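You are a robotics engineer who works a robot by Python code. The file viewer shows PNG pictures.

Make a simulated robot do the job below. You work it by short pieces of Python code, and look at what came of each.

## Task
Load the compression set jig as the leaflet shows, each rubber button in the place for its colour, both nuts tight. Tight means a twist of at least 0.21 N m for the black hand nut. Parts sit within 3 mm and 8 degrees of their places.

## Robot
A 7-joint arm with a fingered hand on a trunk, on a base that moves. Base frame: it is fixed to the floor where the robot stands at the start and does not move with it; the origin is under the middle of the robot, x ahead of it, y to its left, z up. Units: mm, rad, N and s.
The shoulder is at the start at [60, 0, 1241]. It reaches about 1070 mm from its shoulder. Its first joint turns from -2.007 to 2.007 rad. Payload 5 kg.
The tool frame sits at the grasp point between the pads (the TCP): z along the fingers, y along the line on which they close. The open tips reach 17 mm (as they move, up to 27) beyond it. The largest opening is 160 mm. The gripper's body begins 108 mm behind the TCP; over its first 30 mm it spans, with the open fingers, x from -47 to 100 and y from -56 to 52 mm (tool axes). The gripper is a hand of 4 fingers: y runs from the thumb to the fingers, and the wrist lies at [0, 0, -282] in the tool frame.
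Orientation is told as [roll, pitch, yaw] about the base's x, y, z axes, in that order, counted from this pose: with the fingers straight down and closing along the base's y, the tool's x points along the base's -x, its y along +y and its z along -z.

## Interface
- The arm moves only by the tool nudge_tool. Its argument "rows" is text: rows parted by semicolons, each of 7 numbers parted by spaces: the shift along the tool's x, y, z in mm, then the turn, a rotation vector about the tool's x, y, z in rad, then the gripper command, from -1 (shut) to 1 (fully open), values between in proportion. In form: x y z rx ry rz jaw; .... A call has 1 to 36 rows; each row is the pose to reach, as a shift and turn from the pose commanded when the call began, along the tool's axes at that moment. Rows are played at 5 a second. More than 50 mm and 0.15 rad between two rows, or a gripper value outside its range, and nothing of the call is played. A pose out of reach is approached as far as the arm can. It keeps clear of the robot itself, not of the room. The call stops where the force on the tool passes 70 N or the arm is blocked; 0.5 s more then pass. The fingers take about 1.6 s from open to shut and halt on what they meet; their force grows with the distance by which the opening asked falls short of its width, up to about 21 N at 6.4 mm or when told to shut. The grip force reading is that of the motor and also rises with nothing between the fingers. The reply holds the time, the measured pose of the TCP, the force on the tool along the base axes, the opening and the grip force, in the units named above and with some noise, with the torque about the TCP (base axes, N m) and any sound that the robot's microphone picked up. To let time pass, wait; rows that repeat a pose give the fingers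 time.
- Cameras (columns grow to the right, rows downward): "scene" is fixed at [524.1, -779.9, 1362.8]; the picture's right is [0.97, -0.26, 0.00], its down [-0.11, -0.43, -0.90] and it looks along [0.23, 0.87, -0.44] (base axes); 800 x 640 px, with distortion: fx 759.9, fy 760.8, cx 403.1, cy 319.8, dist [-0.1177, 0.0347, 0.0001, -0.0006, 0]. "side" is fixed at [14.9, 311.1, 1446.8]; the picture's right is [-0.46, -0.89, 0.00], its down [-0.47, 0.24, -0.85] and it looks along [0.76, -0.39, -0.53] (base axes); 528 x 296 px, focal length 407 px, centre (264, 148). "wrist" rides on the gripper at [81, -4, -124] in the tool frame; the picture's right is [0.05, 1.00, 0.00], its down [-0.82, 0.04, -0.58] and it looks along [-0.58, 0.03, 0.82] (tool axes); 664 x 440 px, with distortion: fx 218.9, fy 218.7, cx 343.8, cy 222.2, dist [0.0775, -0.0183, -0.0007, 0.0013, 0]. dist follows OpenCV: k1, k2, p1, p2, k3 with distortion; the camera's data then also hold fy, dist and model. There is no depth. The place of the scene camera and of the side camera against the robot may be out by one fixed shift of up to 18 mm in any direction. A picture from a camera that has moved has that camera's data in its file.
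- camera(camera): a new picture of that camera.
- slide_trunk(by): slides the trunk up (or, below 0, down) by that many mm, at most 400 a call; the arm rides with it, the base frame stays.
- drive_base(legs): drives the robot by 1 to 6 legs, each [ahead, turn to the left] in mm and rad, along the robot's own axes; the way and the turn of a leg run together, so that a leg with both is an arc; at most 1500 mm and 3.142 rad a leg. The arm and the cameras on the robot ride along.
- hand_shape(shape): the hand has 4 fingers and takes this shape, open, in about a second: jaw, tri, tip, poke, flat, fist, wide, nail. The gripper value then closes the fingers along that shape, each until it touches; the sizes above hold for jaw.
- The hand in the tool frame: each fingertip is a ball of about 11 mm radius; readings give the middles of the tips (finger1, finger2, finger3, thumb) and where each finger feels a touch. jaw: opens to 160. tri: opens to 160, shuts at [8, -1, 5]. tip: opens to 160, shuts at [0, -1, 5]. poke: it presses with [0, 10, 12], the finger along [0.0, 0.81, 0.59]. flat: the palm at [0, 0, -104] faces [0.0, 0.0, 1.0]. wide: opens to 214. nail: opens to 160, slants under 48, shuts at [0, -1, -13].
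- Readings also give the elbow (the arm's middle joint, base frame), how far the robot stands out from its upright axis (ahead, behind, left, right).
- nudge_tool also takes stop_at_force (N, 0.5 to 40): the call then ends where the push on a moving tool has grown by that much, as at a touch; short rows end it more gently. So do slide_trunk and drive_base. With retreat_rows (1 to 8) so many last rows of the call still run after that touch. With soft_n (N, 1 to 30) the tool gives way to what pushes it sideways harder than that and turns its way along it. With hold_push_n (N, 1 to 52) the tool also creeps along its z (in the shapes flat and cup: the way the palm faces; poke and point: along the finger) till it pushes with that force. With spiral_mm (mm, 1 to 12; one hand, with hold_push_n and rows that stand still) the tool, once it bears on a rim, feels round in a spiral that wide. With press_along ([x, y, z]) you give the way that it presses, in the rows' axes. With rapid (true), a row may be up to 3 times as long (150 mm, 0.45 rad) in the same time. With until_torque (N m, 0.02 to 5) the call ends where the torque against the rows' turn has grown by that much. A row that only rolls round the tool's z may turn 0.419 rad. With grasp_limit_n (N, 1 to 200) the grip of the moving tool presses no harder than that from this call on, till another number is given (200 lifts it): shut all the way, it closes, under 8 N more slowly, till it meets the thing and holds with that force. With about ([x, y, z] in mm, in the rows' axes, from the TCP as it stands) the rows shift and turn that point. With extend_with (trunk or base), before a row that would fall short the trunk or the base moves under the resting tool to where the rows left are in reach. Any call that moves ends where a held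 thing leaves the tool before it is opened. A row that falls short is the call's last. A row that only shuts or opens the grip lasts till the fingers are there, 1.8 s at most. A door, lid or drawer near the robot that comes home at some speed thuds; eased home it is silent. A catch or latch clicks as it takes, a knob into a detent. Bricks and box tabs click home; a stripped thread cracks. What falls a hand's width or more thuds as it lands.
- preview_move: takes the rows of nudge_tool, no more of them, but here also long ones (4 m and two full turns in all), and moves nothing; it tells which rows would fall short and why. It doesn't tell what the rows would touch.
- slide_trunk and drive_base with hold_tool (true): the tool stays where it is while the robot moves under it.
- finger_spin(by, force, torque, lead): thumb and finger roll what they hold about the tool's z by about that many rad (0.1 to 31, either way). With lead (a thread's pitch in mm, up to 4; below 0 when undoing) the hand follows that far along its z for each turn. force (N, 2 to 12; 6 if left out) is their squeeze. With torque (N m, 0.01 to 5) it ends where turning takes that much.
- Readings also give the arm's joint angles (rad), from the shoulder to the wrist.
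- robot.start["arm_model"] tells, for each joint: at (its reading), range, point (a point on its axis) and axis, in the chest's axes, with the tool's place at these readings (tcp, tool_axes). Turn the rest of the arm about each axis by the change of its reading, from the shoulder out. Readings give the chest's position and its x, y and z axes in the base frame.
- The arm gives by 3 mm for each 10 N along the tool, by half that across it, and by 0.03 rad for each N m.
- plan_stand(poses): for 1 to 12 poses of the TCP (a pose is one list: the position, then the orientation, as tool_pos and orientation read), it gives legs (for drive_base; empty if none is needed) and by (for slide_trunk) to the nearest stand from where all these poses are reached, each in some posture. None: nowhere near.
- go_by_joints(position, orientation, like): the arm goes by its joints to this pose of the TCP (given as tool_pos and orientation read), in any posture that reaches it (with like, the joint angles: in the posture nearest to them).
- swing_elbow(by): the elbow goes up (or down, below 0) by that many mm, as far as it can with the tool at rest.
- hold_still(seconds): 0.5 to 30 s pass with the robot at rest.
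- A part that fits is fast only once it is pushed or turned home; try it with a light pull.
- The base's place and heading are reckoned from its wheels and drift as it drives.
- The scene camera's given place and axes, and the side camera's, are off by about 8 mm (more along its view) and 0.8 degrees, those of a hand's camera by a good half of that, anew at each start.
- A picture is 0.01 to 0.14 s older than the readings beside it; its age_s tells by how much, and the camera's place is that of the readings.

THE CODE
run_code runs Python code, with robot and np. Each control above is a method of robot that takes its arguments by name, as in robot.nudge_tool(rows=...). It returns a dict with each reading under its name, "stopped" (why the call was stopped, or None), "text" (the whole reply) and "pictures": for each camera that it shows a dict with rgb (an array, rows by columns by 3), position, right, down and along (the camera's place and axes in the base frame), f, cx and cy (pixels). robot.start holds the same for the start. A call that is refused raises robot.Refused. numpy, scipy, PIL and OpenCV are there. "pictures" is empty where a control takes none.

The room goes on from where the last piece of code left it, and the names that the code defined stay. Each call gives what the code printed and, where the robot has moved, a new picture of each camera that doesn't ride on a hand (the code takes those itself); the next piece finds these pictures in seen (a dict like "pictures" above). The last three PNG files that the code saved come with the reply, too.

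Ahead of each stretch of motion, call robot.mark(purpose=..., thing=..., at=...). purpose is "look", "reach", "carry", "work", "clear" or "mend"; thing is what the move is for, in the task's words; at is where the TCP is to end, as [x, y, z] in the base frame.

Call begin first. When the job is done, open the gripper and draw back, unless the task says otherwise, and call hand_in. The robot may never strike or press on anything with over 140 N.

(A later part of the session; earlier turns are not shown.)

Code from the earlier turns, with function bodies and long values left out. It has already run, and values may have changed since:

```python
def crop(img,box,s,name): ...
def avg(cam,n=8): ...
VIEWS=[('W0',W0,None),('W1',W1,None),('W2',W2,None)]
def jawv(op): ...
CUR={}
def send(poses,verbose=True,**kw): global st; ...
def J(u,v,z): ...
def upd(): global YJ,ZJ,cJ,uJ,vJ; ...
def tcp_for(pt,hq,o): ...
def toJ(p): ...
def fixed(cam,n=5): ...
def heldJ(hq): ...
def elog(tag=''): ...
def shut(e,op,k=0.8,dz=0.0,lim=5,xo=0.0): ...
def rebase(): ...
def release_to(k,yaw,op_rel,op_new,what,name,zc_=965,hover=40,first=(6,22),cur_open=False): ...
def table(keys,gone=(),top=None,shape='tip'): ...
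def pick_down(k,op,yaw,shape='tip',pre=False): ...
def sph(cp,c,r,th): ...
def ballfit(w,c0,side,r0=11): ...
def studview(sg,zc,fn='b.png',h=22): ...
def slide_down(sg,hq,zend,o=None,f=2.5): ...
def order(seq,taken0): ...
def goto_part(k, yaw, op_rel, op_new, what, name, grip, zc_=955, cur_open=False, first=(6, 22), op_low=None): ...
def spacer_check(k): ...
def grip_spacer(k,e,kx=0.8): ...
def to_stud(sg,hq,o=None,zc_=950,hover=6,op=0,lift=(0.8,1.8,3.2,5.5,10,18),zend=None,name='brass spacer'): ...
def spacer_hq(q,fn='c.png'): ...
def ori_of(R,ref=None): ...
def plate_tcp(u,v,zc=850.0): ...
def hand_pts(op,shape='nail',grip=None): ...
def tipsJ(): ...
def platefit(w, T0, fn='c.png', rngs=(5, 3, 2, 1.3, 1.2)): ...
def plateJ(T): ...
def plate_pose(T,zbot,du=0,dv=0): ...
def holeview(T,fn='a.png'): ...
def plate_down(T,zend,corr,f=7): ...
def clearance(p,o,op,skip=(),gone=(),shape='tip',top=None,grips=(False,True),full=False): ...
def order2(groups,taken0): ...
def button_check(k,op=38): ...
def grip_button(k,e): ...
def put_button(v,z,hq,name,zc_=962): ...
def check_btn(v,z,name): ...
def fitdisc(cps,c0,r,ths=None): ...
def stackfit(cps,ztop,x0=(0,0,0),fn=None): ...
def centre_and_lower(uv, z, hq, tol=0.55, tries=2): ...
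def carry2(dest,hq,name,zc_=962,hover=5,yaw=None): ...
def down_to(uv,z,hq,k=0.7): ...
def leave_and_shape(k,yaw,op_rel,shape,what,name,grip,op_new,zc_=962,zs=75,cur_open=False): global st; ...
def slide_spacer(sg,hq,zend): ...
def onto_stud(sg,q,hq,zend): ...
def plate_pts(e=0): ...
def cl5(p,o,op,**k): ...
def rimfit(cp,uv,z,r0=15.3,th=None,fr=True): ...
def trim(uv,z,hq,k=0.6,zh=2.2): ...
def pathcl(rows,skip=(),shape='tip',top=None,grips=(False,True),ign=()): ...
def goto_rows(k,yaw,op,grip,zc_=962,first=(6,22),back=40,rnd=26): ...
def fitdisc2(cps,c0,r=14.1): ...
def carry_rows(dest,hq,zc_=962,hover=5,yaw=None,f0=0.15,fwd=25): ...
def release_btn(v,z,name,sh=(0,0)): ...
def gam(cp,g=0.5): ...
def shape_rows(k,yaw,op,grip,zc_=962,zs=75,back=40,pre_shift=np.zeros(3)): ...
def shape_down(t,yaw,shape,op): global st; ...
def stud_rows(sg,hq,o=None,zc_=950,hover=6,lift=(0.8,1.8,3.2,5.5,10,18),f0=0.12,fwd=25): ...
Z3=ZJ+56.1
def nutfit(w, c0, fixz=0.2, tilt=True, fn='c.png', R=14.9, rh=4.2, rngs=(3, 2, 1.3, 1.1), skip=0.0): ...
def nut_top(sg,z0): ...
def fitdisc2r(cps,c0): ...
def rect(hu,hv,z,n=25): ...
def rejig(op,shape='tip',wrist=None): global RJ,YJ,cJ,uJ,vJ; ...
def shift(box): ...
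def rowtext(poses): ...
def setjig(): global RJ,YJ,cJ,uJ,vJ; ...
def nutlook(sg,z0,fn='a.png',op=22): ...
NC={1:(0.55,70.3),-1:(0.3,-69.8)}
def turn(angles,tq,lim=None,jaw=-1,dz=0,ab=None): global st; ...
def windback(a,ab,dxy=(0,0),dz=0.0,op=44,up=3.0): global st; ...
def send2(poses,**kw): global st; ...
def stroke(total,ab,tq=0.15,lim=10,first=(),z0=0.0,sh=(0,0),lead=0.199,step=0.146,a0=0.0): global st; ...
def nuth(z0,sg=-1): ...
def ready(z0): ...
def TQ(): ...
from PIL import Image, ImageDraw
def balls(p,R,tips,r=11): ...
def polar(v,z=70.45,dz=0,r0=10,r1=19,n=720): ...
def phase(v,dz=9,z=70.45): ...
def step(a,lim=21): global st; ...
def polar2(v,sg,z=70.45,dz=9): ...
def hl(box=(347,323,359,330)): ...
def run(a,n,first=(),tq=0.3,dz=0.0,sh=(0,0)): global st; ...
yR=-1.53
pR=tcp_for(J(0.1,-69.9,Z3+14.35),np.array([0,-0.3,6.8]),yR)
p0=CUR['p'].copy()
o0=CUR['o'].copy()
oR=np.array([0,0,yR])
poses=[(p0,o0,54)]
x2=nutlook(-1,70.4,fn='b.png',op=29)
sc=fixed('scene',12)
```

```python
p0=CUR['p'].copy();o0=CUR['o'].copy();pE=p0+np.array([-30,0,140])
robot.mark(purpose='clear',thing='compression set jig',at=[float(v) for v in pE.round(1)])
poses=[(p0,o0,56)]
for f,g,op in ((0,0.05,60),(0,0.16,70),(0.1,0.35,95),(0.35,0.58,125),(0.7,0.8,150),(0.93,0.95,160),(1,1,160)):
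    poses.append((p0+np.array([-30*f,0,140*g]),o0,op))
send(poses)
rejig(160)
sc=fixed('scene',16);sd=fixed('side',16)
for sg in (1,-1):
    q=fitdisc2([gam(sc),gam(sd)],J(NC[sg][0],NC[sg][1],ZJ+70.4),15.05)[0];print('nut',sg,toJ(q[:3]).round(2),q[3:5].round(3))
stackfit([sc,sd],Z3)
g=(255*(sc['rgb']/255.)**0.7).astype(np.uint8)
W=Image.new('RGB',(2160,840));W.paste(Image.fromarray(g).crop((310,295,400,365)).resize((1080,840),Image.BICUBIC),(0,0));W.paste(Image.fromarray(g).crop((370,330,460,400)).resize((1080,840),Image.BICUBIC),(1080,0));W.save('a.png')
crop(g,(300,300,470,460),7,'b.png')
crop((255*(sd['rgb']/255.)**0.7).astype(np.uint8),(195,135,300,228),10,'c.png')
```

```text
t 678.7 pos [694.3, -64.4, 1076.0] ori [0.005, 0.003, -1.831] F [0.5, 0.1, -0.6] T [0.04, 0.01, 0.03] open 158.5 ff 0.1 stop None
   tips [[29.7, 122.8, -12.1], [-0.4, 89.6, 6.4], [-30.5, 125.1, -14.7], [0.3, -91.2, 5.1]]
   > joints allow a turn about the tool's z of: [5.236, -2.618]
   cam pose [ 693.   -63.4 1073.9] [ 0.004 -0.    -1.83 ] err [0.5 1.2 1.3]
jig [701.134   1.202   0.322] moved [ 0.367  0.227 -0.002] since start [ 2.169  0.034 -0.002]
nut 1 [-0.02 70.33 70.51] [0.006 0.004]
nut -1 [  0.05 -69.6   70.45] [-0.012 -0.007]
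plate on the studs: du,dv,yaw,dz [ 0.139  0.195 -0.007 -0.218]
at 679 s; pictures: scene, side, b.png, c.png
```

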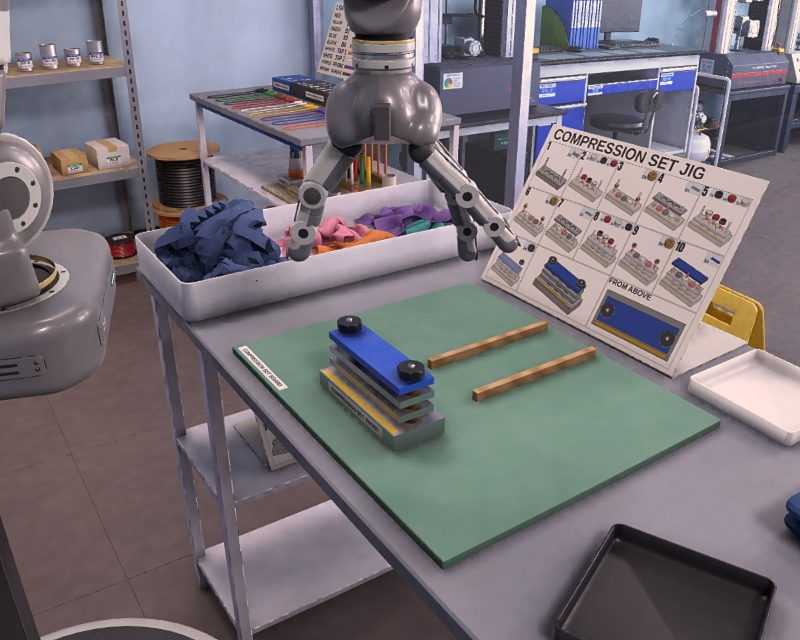

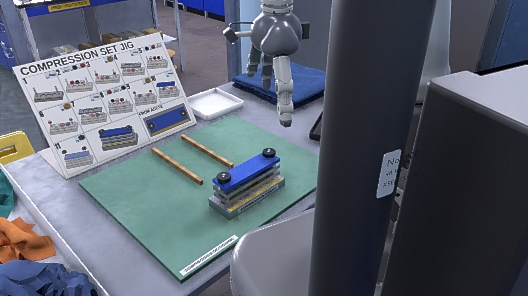

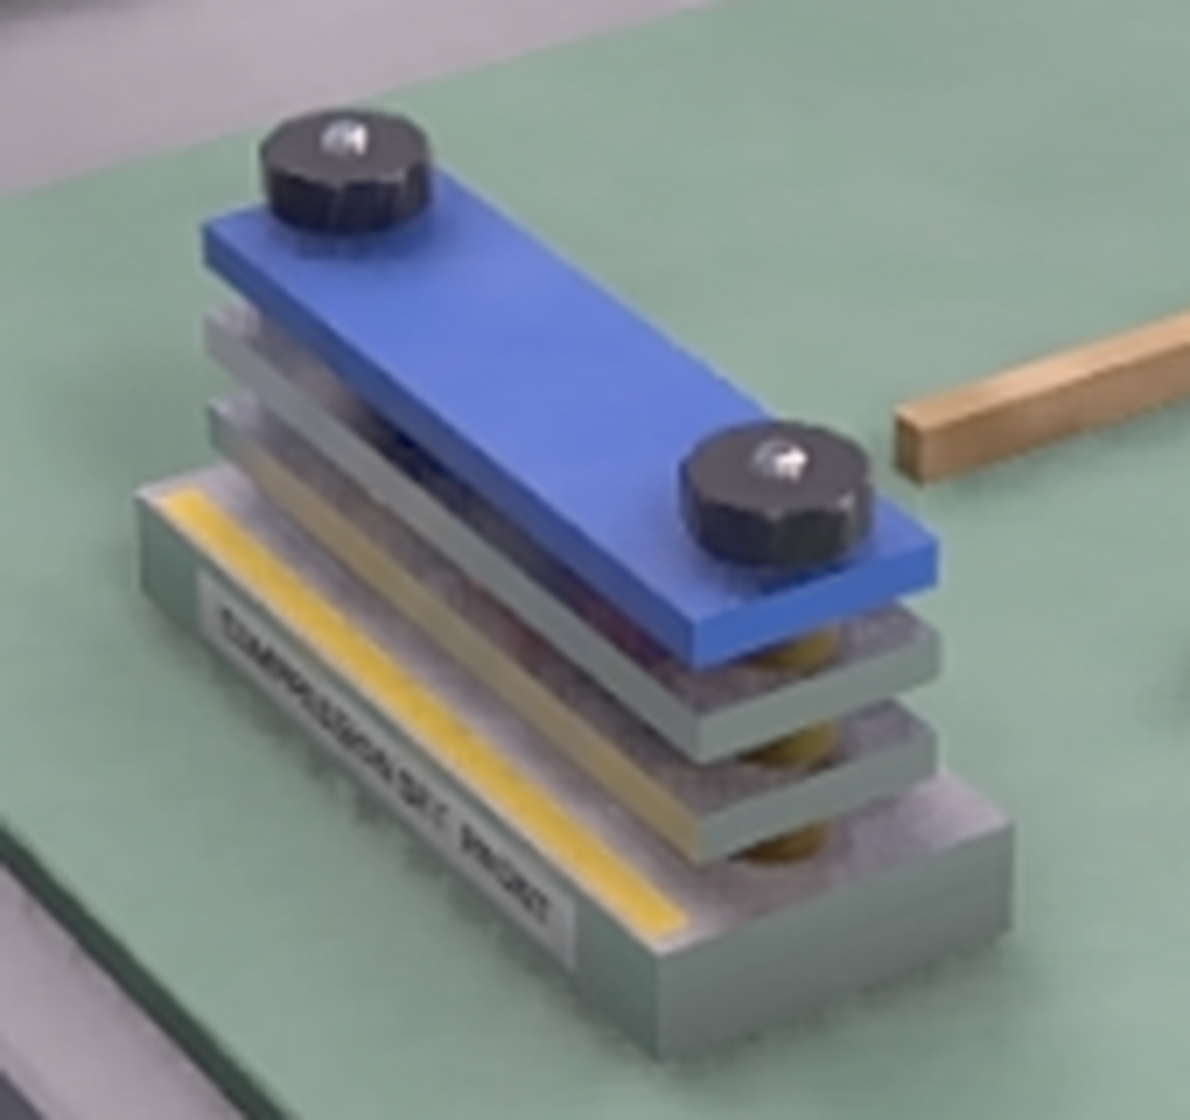

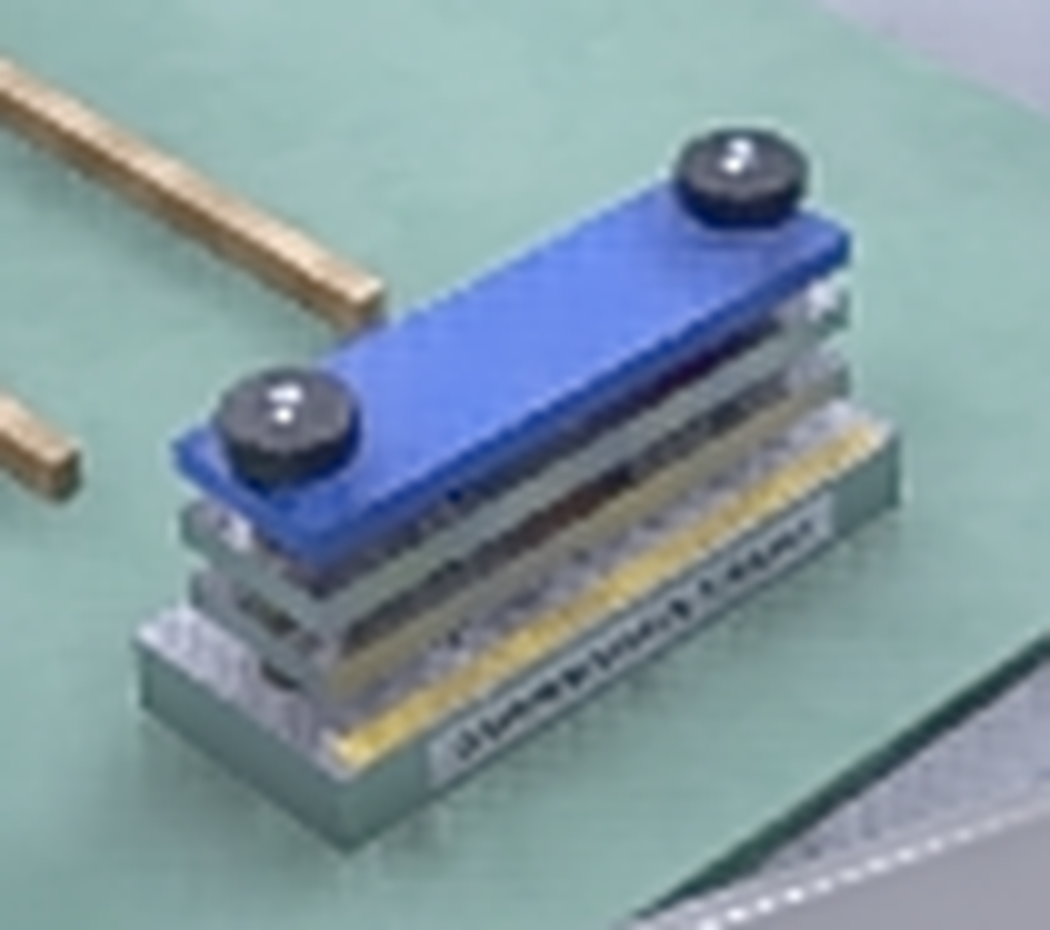

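```python
W=Image.new('RGB',(1080,1680));W.paste(Image.fromarray(g).crop((310,295,400,365)).resize((1080,840),Image.BICUBIC),(0,0));W.paste(Image.fromarray(g).crop((370,330,460,400)).resize((1080,840),Image.BICUBIC),(0,840));W.save('d.png')
crop(sc['rgb'],(478,118,775,380),5,'e.png')
w=avg('wrist',8);Image.fromarray(w['rgb']).resize((1328,880),Image.BICUBIC).save('f.png')
```

```text
at 679 s; pictures: d.png, e.png, f.png
```

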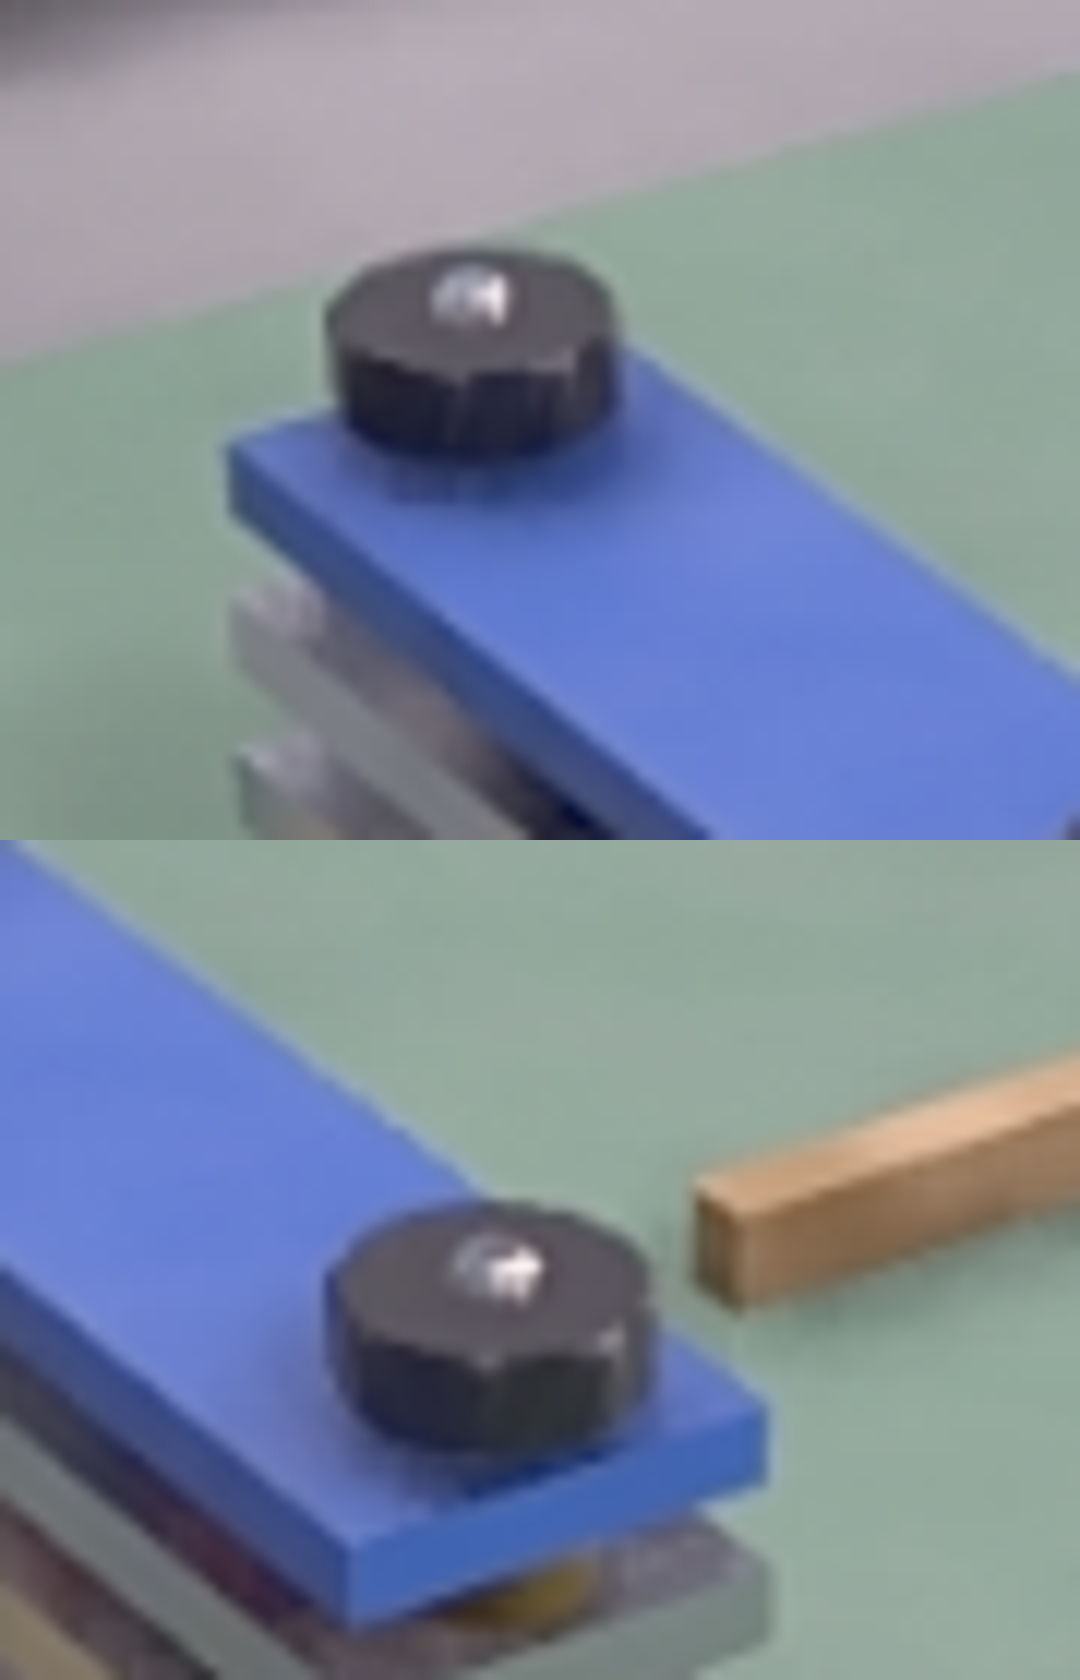

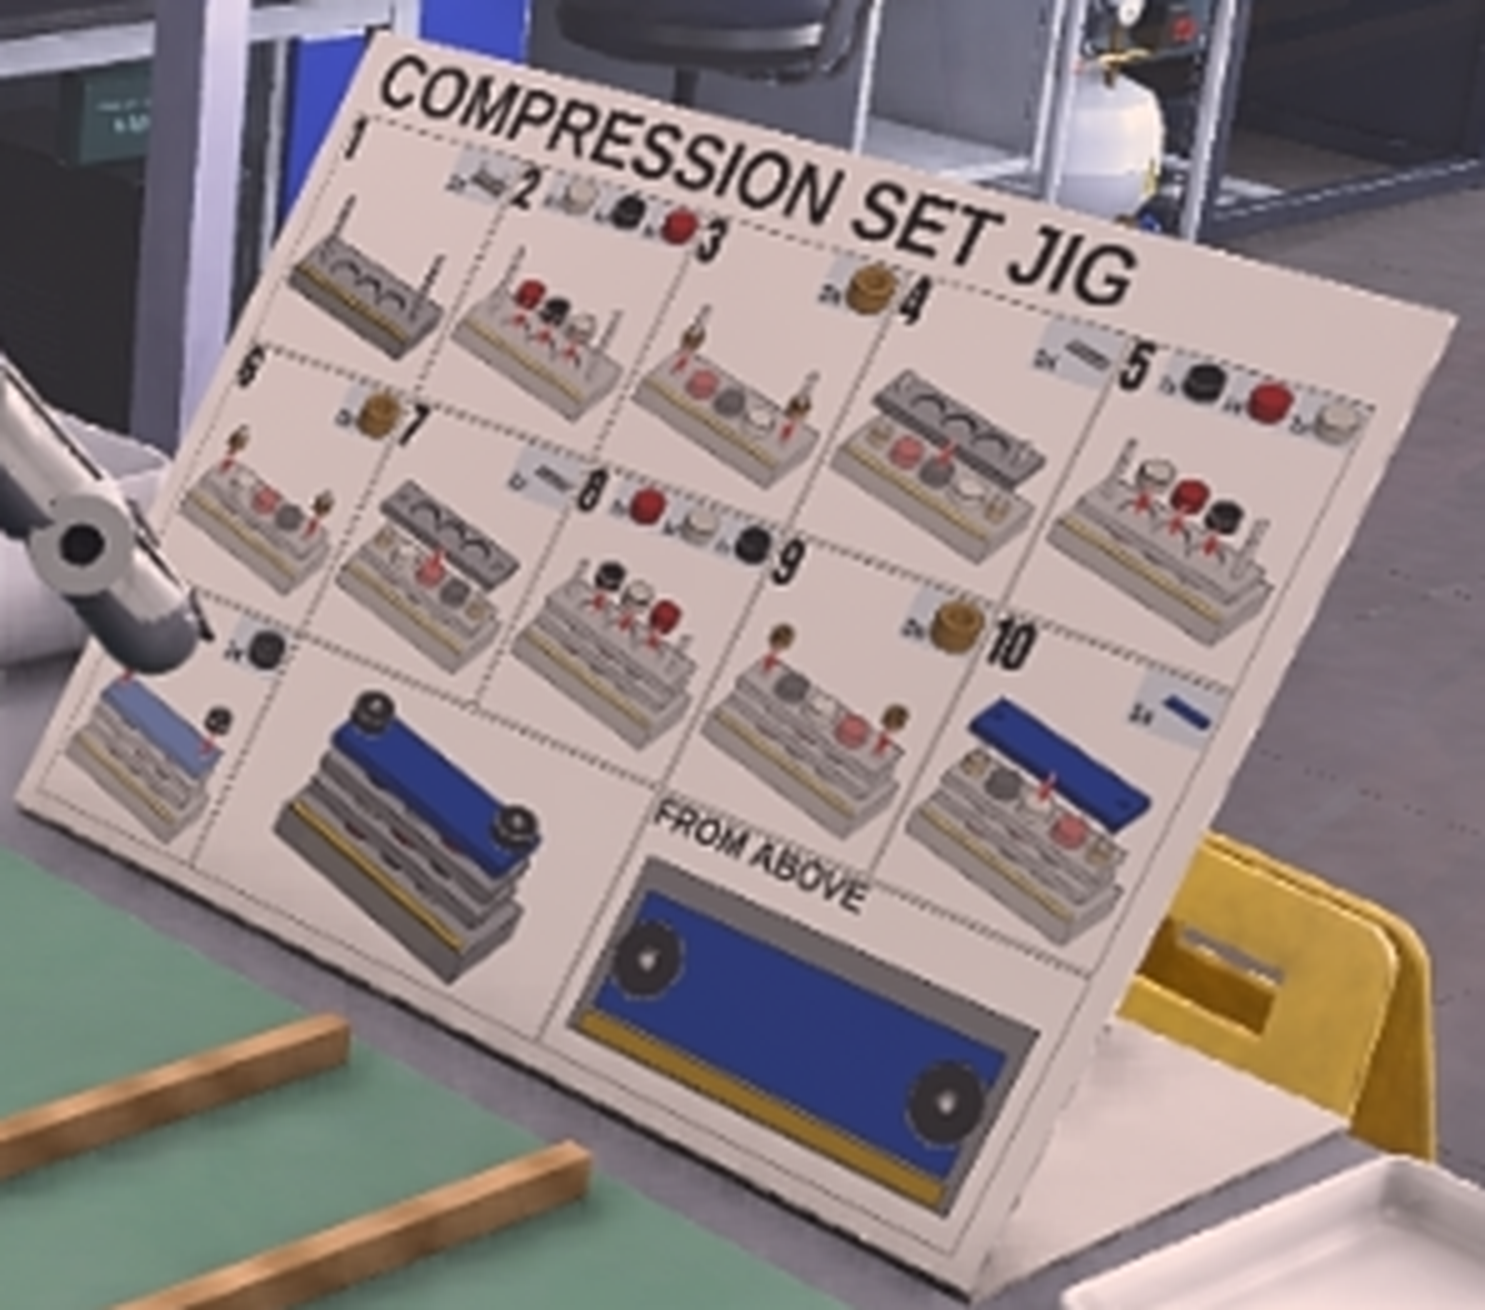

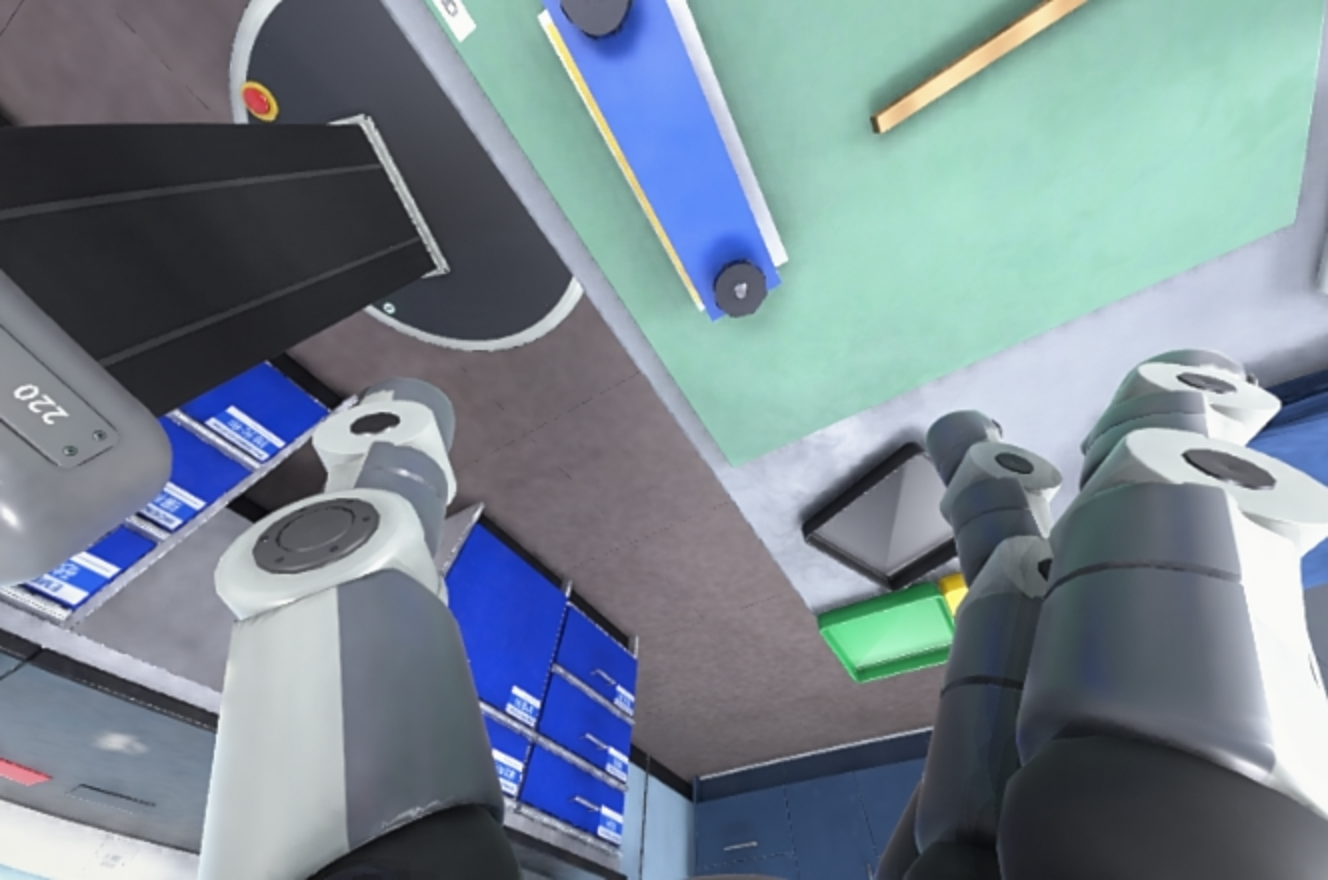

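Request:
hand_in()

```text
Handed in.
```

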